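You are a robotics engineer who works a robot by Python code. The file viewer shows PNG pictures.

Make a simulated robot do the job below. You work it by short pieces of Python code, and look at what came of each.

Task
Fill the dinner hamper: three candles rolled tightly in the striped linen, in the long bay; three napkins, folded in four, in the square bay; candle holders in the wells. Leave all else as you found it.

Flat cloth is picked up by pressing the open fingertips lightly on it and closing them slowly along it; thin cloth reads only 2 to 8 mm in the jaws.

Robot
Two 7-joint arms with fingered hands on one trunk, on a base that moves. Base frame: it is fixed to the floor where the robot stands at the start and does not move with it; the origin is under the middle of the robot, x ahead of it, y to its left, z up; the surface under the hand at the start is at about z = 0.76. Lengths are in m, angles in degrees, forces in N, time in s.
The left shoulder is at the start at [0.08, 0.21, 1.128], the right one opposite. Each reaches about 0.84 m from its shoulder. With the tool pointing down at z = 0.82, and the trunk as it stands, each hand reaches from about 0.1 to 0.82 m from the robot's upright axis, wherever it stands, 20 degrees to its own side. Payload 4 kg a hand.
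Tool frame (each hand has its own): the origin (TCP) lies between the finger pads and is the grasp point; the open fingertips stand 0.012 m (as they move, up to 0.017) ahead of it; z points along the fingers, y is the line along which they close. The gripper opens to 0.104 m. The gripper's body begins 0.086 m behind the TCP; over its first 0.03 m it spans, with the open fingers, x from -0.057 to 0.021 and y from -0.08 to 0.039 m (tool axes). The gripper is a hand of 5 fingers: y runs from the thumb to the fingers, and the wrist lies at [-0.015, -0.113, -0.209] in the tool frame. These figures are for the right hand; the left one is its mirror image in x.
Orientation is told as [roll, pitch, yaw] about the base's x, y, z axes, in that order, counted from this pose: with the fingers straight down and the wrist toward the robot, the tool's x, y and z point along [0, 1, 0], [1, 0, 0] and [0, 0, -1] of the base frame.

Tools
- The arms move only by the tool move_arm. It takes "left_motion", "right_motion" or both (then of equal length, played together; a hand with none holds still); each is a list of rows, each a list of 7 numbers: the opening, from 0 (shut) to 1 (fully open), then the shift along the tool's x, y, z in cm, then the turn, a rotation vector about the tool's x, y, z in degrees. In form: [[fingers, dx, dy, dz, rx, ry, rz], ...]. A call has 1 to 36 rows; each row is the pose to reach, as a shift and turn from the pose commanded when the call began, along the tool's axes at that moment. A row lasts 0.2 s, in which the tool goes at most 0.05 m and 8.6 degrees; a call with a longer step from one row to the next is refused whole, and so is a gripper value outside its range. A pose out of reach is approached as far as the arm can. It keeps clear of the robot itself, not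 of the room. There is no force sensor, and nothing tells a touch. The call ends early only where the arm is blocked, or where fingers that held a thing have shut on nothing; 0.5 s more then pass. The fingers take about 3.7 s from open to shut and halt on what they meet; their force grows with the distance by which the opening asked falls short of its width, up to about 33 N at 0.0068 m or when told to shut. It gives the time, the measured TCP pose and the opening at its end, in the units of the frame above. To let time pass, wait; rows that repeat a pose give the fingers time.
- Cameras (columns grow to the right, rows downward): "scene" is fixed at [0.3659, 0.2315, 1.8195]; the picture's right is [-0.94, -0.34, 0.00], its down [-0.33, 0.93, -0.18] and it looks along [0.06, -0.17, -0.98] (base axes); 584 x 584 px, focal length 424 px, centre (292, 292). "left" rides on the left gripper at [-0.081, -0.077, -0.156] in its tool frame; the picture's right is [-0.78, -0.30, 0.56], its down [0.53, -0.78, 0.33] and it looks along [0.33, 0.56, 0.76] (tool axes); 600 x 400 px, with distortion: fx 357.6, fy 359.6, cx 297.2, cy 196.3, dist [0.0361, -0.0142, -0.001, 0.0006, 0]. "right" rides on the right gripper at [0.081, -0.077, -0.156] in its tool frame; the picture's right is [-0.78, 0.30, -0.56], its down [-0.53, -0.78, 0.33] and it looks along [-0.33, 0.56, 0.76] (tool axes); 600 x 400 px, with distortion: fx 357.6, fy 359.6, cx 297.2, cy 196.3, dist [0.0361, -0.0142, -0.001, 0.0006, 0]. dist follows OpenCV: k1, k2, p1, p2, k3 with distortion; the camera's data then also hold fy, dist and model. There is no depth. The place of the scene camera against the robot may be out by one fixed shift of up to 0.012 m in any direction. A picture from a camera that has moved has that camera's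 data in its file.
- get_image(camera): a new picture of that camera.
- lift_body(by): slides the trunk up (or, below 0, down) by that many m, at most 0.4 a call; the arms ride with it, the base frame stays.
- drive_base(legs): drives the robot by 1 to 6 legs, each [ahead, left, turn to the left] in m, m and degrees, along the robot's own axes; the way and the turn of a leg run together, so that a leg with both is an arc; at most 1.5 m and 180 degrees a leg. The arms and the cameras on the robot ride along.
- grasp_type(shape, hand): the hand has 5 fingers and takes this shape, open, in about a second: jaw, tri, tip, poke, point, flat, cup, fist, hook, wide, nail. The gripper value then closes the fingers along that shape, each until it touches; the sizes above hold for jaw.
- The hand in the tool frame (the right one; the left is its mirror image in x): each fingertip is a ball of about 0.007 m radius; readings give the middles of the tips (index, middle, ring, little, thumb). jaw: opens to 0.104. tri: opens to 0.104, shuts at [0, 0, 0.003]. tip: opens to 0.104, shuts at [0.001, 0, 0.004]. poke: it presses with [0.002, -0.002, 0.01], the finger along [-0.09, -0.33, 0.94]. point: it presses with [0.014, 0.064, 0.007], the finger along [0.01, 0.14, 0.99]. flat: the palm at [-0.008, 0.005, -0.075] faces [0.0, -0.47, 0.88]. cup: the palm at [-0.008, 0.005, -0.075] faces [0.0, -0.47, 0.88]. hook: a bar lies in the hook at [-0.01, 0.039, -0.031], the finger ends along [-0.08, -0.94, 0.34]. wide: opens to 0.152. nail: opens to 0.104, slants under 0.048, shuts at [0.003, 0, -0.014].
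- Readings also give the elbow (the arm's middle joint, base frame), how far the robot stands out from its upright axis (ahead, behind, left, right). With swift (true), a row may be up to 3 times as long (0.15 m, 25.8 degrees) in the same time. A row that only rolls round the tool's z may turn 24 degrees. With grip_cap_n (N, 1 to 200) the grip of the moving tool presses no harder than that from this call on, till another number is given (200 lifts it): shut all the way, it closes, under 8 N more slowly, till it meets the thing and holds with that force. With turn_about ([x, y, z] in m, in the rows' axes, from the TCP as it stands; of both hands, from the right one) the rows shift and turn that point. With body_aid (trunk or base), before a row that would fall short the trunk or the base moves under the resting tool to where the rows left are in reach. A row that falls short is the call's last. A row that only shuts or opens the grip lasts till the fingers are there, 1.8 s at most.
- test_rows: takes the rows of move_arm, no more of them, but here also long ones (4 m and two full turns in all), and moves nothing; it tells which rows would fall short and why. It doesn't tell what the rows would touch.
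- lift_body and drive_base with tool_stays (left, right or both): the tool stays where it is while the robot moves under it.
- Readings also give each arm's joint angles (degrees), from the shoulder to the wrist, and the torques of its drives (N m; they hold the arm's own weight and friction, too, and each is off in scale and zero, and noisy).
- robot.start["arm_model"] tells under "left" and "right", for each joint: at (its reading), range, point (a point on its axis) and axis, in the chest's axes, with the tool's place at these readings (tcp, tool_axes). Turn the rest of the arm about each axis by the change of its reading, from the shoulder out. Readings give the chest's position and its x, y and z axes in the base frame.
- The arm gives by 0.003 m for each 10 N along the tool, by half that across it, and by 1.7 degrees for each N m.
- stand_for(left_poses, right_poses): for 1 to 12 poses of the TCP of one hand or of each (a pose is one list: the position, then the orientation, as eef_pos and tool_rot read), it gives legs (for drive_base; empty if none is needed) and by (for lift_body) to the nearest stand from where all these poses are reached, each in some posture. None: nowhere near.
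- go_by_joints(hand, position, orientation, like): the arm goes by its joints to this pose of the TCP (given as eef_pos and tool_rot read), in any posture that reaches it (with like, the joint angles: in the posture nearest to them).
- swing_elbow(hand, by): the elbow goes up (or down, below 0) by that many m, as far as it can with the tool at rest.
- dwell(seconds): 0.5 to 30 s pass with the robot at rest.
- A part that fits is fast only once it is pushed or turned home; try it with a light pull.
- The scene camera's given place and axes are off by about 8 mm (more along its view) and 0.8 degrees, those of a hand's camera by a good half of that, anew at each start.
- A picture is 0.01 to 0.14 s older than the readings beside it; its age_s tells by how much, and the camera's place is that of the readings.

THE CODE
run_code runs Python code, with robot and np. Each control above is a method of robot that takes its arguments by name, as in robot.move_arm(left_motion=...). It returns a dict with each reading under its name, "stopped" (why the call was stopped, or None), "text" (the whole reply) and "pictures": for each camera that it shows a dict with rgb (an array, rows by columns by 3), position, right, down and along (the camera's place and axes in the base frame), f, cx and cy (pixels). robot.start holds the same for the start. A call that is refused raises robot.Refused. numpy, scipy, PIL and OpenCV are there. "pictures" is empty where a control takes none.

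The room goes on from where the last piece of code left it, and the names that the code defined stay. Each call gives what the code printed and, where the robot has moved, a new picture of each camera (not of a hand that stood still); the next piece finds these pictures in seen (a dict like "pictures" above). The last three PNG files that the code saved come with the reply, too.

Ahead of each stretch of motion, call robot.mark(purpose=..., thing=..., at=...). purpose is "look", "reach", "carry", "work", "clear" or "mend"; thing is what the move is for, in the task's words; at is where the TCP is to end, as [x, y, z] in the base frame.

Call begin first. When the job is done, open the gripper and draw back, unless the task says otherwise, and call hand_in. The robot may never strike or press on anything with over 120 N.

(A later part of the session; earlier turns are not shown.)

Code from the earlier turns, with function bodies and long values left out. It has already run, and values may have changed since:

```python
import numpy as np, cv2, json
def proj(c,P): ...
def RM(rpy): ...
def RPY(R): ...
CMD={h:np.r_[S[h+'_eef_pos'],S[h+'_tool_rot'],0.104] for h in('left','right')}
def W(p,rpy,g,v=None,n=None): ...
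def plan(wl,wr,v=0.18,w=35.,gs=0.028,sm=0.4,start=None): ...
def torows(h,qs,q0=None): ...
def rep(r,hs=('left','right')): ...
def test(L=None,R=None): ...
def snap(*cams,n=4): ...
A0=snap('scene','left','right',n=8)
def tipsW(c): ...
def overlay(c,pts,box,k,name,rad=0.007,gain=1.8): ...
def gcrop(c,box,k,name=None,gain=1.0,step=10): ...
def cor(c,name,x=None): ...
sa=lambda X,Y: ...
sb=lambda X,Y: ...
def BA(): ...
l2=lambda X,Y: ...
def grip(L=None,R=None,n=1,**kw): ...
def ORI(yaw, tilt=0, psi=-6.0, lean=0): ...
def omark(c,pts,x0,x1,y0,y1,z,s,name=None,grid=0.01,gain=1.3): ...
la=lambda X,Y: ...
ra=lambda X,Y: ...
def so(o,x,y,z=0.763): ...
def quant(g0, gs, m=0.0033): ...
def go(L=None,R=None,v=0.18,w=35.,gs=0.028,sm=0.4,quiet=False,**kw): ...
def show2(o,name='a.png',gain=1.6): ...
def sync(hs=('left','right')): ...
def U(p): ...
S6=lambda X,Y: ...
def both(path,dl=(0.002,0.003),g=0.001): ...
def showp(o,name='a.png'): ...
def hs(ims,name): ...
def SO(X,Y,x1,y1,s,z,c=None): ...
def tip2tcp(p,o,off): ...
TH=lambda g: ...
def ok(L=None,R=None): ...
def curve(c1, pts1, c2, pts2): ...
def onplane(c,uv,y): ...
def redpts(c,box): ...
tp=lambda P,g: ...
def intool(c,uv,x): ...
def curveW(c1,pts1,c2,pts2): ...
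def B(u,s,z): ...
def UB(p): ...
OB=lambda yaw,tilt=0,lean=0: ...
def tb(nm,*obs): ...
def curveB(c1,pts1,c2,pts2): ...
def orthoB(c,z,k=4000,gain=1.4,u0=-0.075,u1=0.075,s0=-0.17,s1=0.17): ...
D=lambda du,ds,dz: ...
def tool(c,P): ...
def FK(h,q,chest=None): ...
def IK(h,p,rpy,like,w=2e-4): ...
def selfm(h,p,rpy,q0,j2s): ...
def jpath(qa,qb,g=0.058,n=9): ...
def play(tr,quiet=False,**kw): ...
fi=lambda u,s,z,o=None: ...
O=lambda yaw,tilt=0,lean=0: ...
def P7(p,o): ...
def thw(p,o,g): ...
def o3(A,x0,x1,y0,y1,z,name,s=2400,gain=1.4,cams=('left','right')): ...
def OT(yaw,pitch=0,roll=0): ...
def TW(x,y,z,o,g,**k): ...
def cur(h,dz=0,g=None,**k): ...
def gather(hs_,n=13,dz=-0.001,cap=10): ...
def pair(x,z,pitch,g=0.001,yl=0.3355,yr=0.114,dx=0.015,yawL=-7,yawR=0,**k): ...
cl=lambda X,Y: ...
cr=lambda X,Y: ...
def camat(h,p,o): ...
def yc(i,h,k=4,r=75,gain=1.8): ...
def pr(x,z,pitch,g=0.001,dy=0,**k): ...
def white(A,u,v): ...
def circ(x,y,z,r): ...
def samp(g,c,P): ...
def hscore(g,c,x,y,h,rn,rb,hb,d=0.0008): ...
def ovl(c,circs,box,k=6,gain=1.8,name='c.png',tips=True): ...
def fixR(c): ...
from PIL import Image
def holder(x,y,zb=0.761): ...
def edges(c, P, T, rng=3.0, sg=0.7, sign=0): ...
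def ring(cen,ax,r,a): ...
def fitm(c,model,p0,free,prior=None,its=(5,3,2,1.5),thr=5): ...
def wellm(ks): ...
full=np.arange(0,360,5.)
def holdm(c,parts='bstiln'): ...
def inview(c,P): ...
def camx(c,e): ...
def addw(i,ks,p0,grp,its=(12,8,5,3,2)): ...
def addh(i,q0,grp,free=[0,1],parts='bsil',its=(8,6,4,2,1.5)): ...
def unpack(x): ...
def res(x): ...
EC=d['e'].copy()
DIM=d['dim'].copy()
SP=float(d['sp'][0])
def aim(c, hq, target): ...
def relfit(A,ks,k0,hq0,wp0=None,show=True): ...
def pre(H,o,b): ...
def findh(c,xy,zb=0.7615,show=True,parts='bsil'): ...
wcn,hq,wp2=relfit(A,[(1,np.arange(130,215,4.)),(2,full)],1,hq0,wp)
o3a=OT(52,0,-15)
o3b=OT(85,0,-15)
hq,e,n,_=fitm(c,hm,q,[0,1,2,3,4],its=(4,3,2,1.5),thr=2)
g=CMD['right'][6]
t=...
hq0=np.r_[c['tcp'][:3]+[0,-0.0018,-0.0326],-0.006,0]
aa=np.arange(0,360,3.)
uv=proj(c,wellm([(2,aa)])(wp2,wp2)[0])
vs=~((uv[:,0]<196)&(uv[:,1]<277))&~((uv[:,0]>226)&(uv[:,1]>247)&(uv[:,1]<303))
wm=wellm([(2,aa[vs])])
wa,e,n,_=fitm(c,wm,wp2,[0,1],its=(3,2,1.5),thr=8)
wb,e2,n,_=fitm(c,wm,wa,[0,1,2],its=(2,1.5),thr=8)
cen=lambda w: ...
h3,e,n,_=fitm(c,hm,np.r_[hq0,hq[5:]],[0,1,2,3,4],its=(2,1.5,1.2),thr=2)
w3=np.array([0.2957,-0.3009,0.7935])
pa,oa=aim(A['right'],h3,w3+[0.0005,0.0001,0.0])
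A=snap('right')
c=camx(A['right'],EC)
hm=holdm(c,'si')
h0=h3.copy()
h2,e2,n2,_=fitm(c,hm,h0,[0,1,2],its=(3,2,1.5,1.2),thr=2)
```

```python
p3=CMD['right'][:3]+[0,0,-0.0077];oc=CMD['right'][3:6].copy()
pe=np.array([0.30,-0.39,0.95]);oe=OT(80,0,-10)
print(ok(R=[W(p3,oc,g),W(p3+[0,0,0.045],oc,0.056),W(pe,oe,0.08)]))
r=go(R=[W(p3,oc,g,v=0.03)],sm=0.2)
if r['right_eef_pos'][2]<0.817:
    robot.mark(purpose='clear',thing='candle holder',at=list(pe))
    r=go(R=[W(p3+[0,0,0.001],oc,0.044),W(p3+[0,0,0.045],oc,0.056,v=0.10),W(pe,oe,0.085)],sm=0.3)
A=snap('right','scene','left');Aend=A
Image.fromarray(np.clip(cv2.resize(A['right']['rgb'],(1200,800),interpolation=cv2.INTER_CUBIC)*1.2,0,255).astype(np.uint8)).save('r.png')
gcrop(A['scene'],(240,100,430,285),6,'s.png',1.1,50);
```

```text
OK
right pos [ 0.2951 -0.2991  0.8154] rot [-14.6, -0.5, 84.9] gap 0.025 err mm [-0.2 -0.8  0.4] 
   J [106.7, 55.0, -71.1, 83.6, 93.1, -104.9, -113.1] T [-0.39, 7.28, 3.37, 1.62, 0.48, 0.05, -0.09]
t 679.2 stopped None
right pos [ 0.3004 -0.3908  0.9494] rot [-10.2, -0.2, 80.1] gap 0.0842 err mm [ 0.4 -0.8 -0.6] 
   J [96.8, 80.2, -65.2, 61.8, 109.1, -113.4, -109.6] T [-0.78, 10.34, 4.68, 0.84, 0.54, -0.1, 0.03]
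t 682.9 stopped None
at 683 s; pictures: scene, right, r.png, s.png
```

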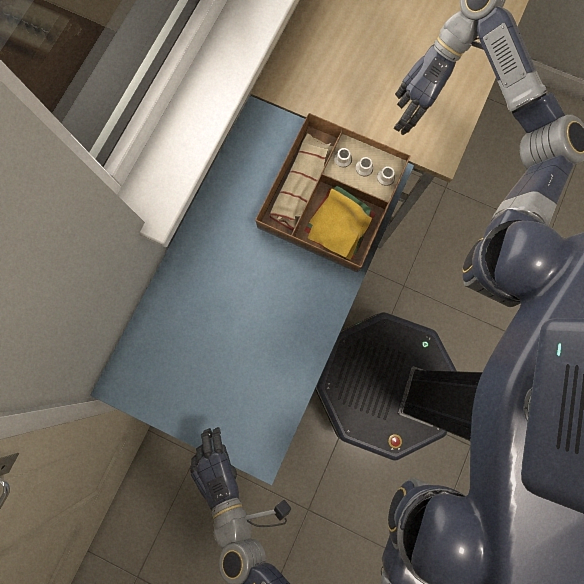

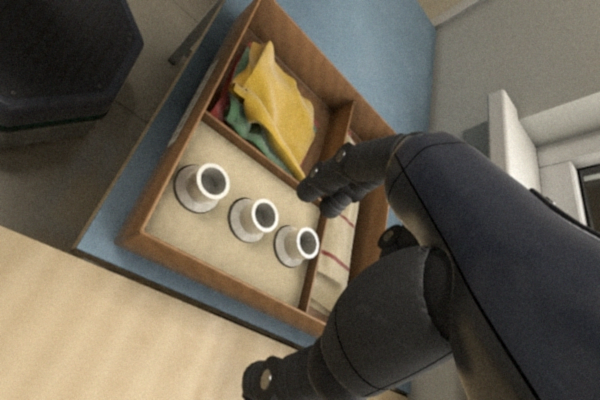

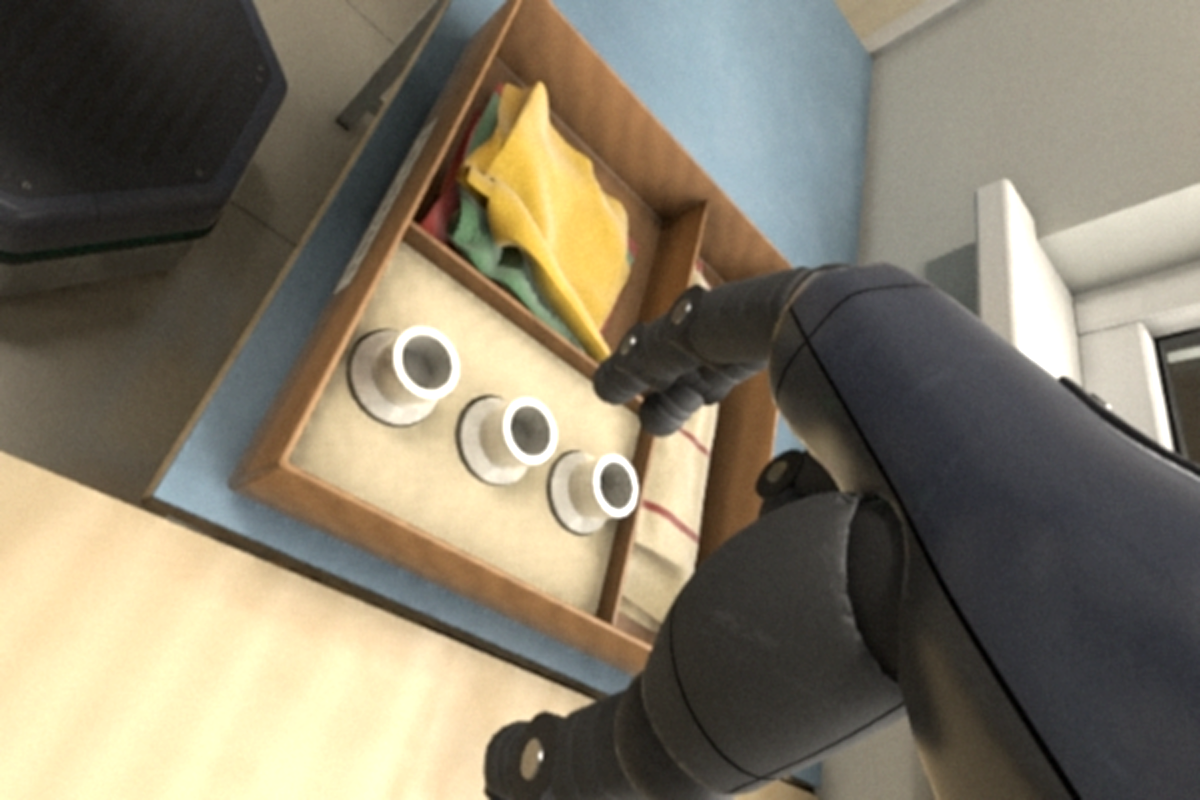

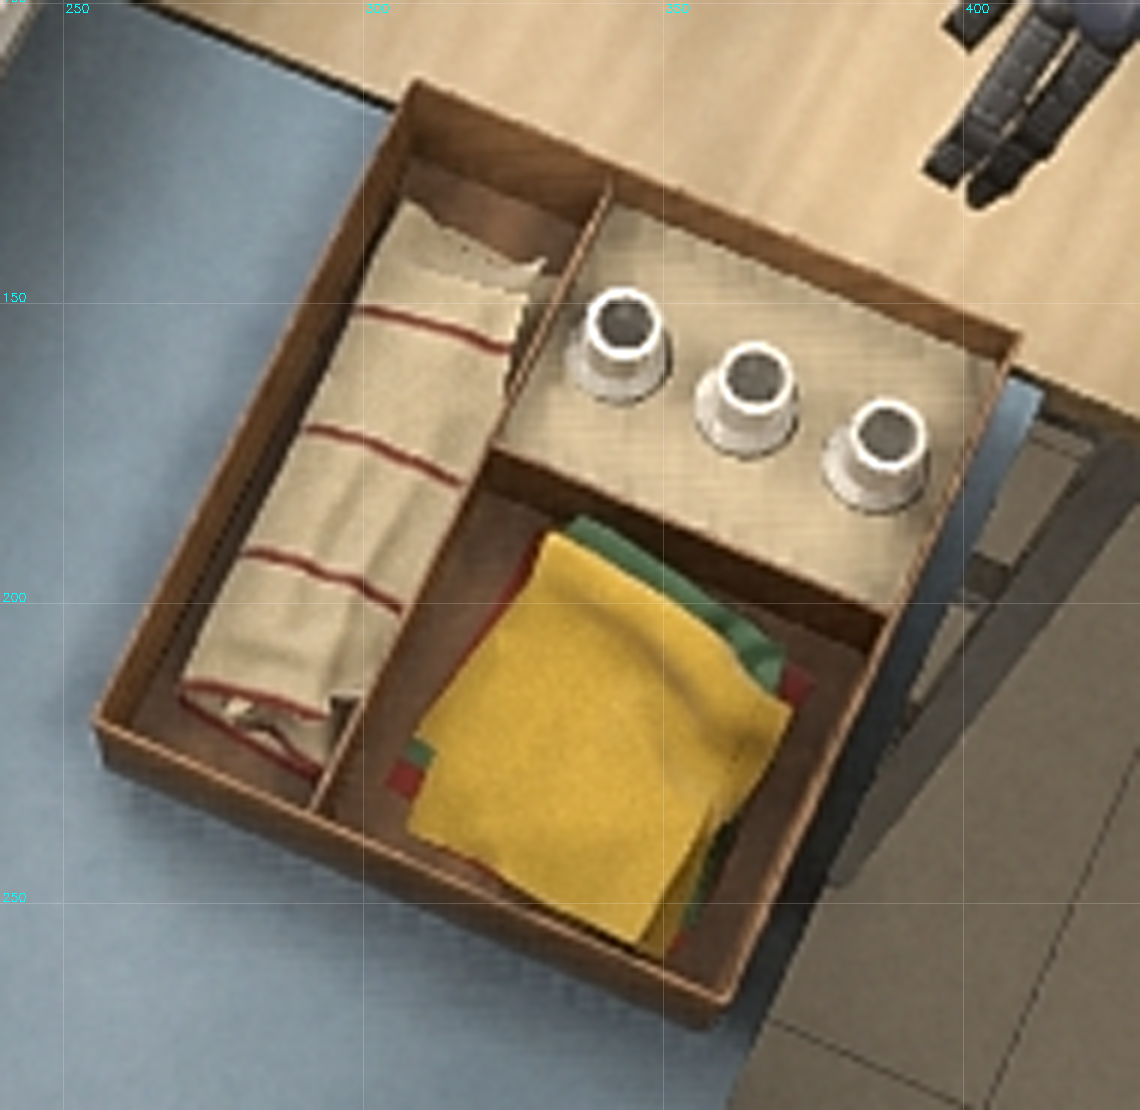

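```python
c=camx(Aend['right'],EC)
for xy in[(0.415,-0.3107),(0.3555,-0.3057),(0.2957,-0.3009)]:
    hm=holdm(c,'si');h0=np.r_[xy,0.782,0,0,DIM[0],DIM[1],0.016,0.019,DIM[2],DIM[3]]
    h_,e,n,_=fitm(c,hm,h0,[0,1,2,3,4],its=(2,1.5,1.2),thr=2);print(np.round(h_[:5],4),round(e,2))
s0=A0['scene']['rgb'] if 'scene' in A0 else robot.start['pictures']['scene']['rgb']
Image.fromarray(cv2.resize(np.hstack([s0,Aend['scene']['rgb']]),None,fx=1.4,fy=1.4,interpolation=cv2.INTER_CUBIC)).save('cmp.png')
Image.fromarray(cv2.resize(Aend['left']['rgb'],(900,600))).save('l.png')
```

```text
[ 0.4173 -0.3084  0.7798  0.0229  0.0091] 0.1
[ 0.3567 -0.304   0.7798  0.018  -0.0002] 0.1
[ 0.2956 -0.2996  0.7808  0.0044 -0.0007] 0.05
at 683 s; pictures: cmp.png, l.png
```

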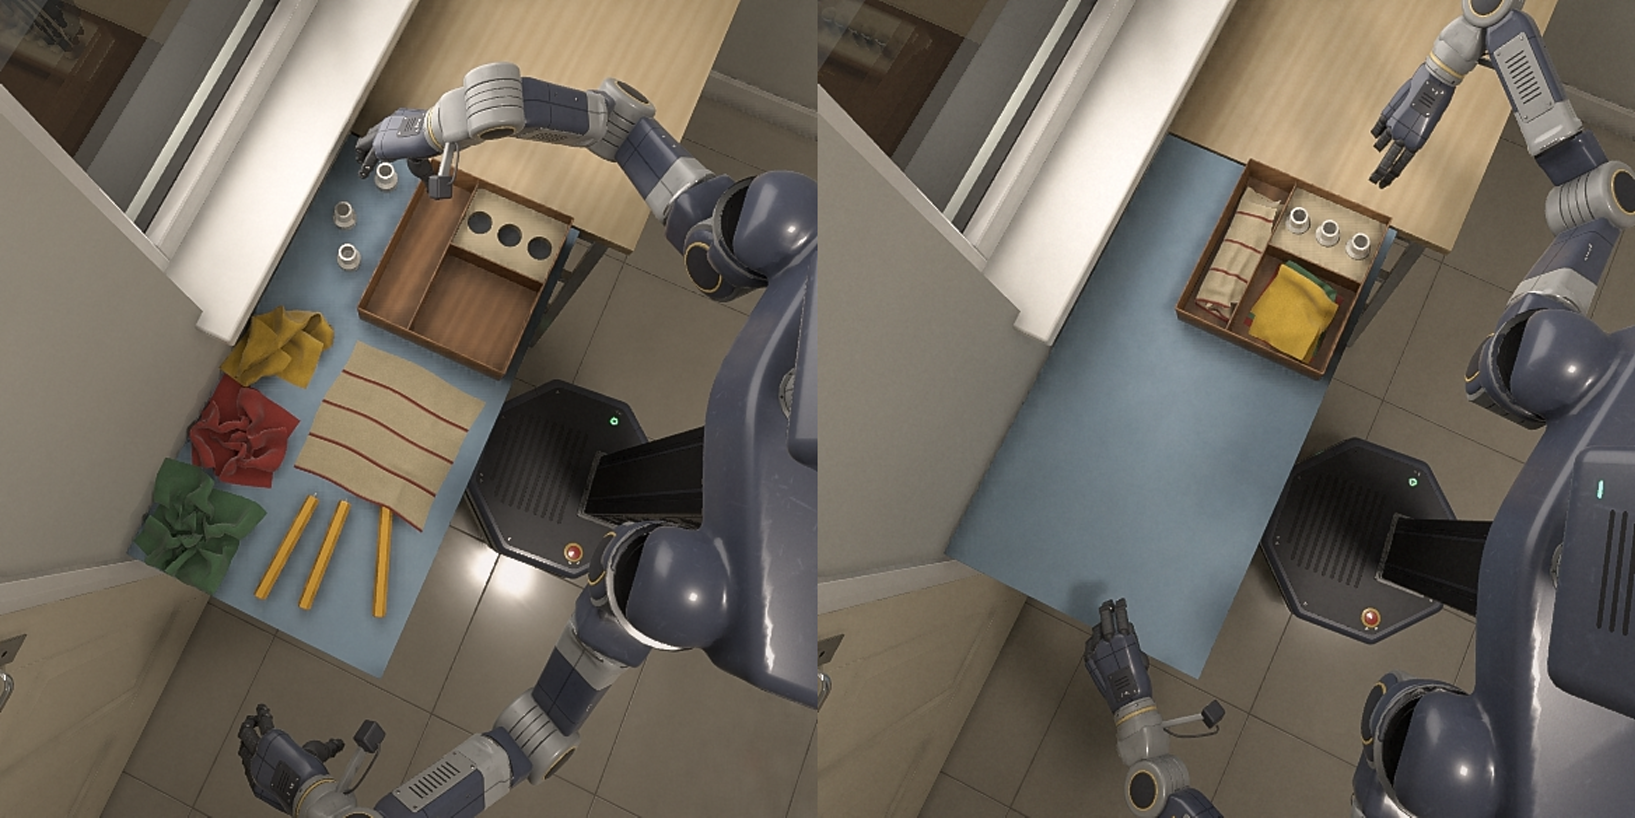

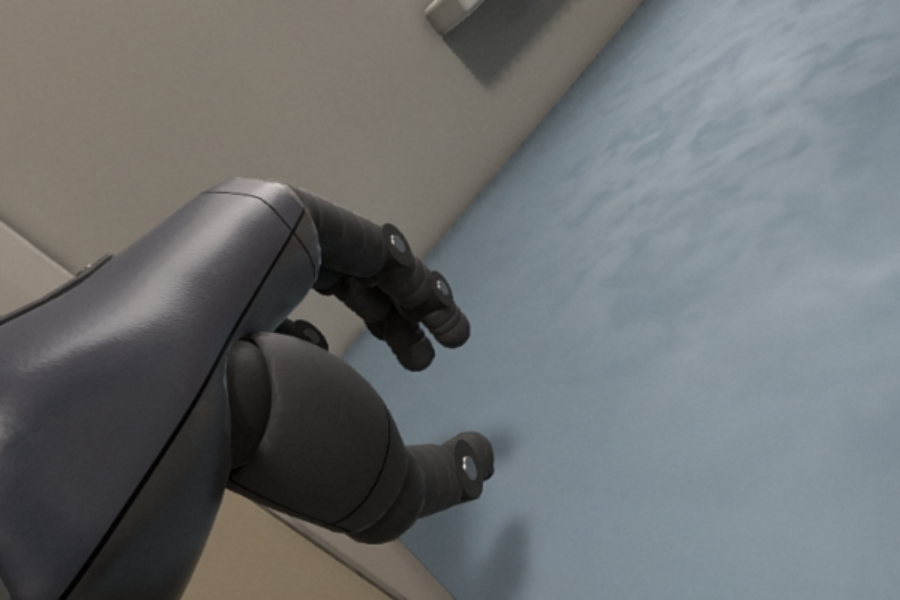

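```python
pl=np.array([0.42,0.46,0.92]);t=[W(pl,CMD['left'][3:6],0.085)]
print(ok(L=t))
robot.mark(purpose='clear',thing='dinner hamper',at=list(pl))
r=go(L=t)
A=snap('scene')
d_=np.abs(A['scene']['rgb'][110:275,250:412].astype(int)-Aend['scene']['rgb'][110:275,250:412]).mean(2);print(d_.mean(),d_.max())
```

```text
OK
left pos [0.4206 0.4586 0.9201] rot [0.2, -30.2, -45.1] gap 0.0866 err mm [ 0.6 -1.4  0.1] 
   J [97.7, 98.0, -114.9, 107.9, -2.1, 33.3, 76.6] T [0.04, 7.47, 5.45, 2.26, 0.54, 0.34, -0.1]
t 686.2 stopped None
1.5603067714178824 86.0
at 686 s; pictures: scene, left
```

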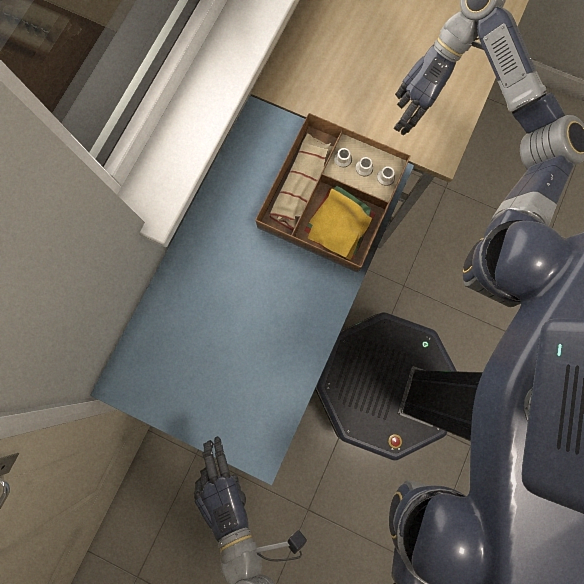

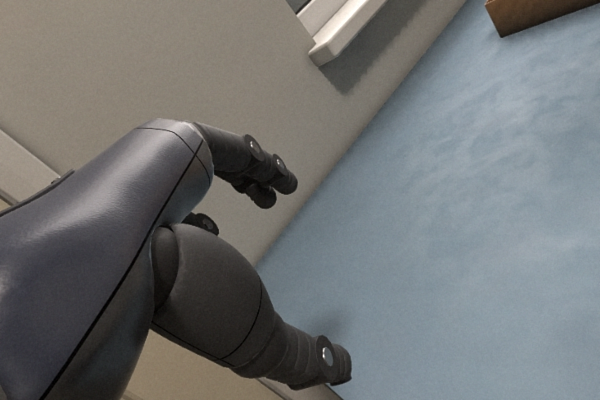

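Request:
hand_in()

```text
Handed in.
```

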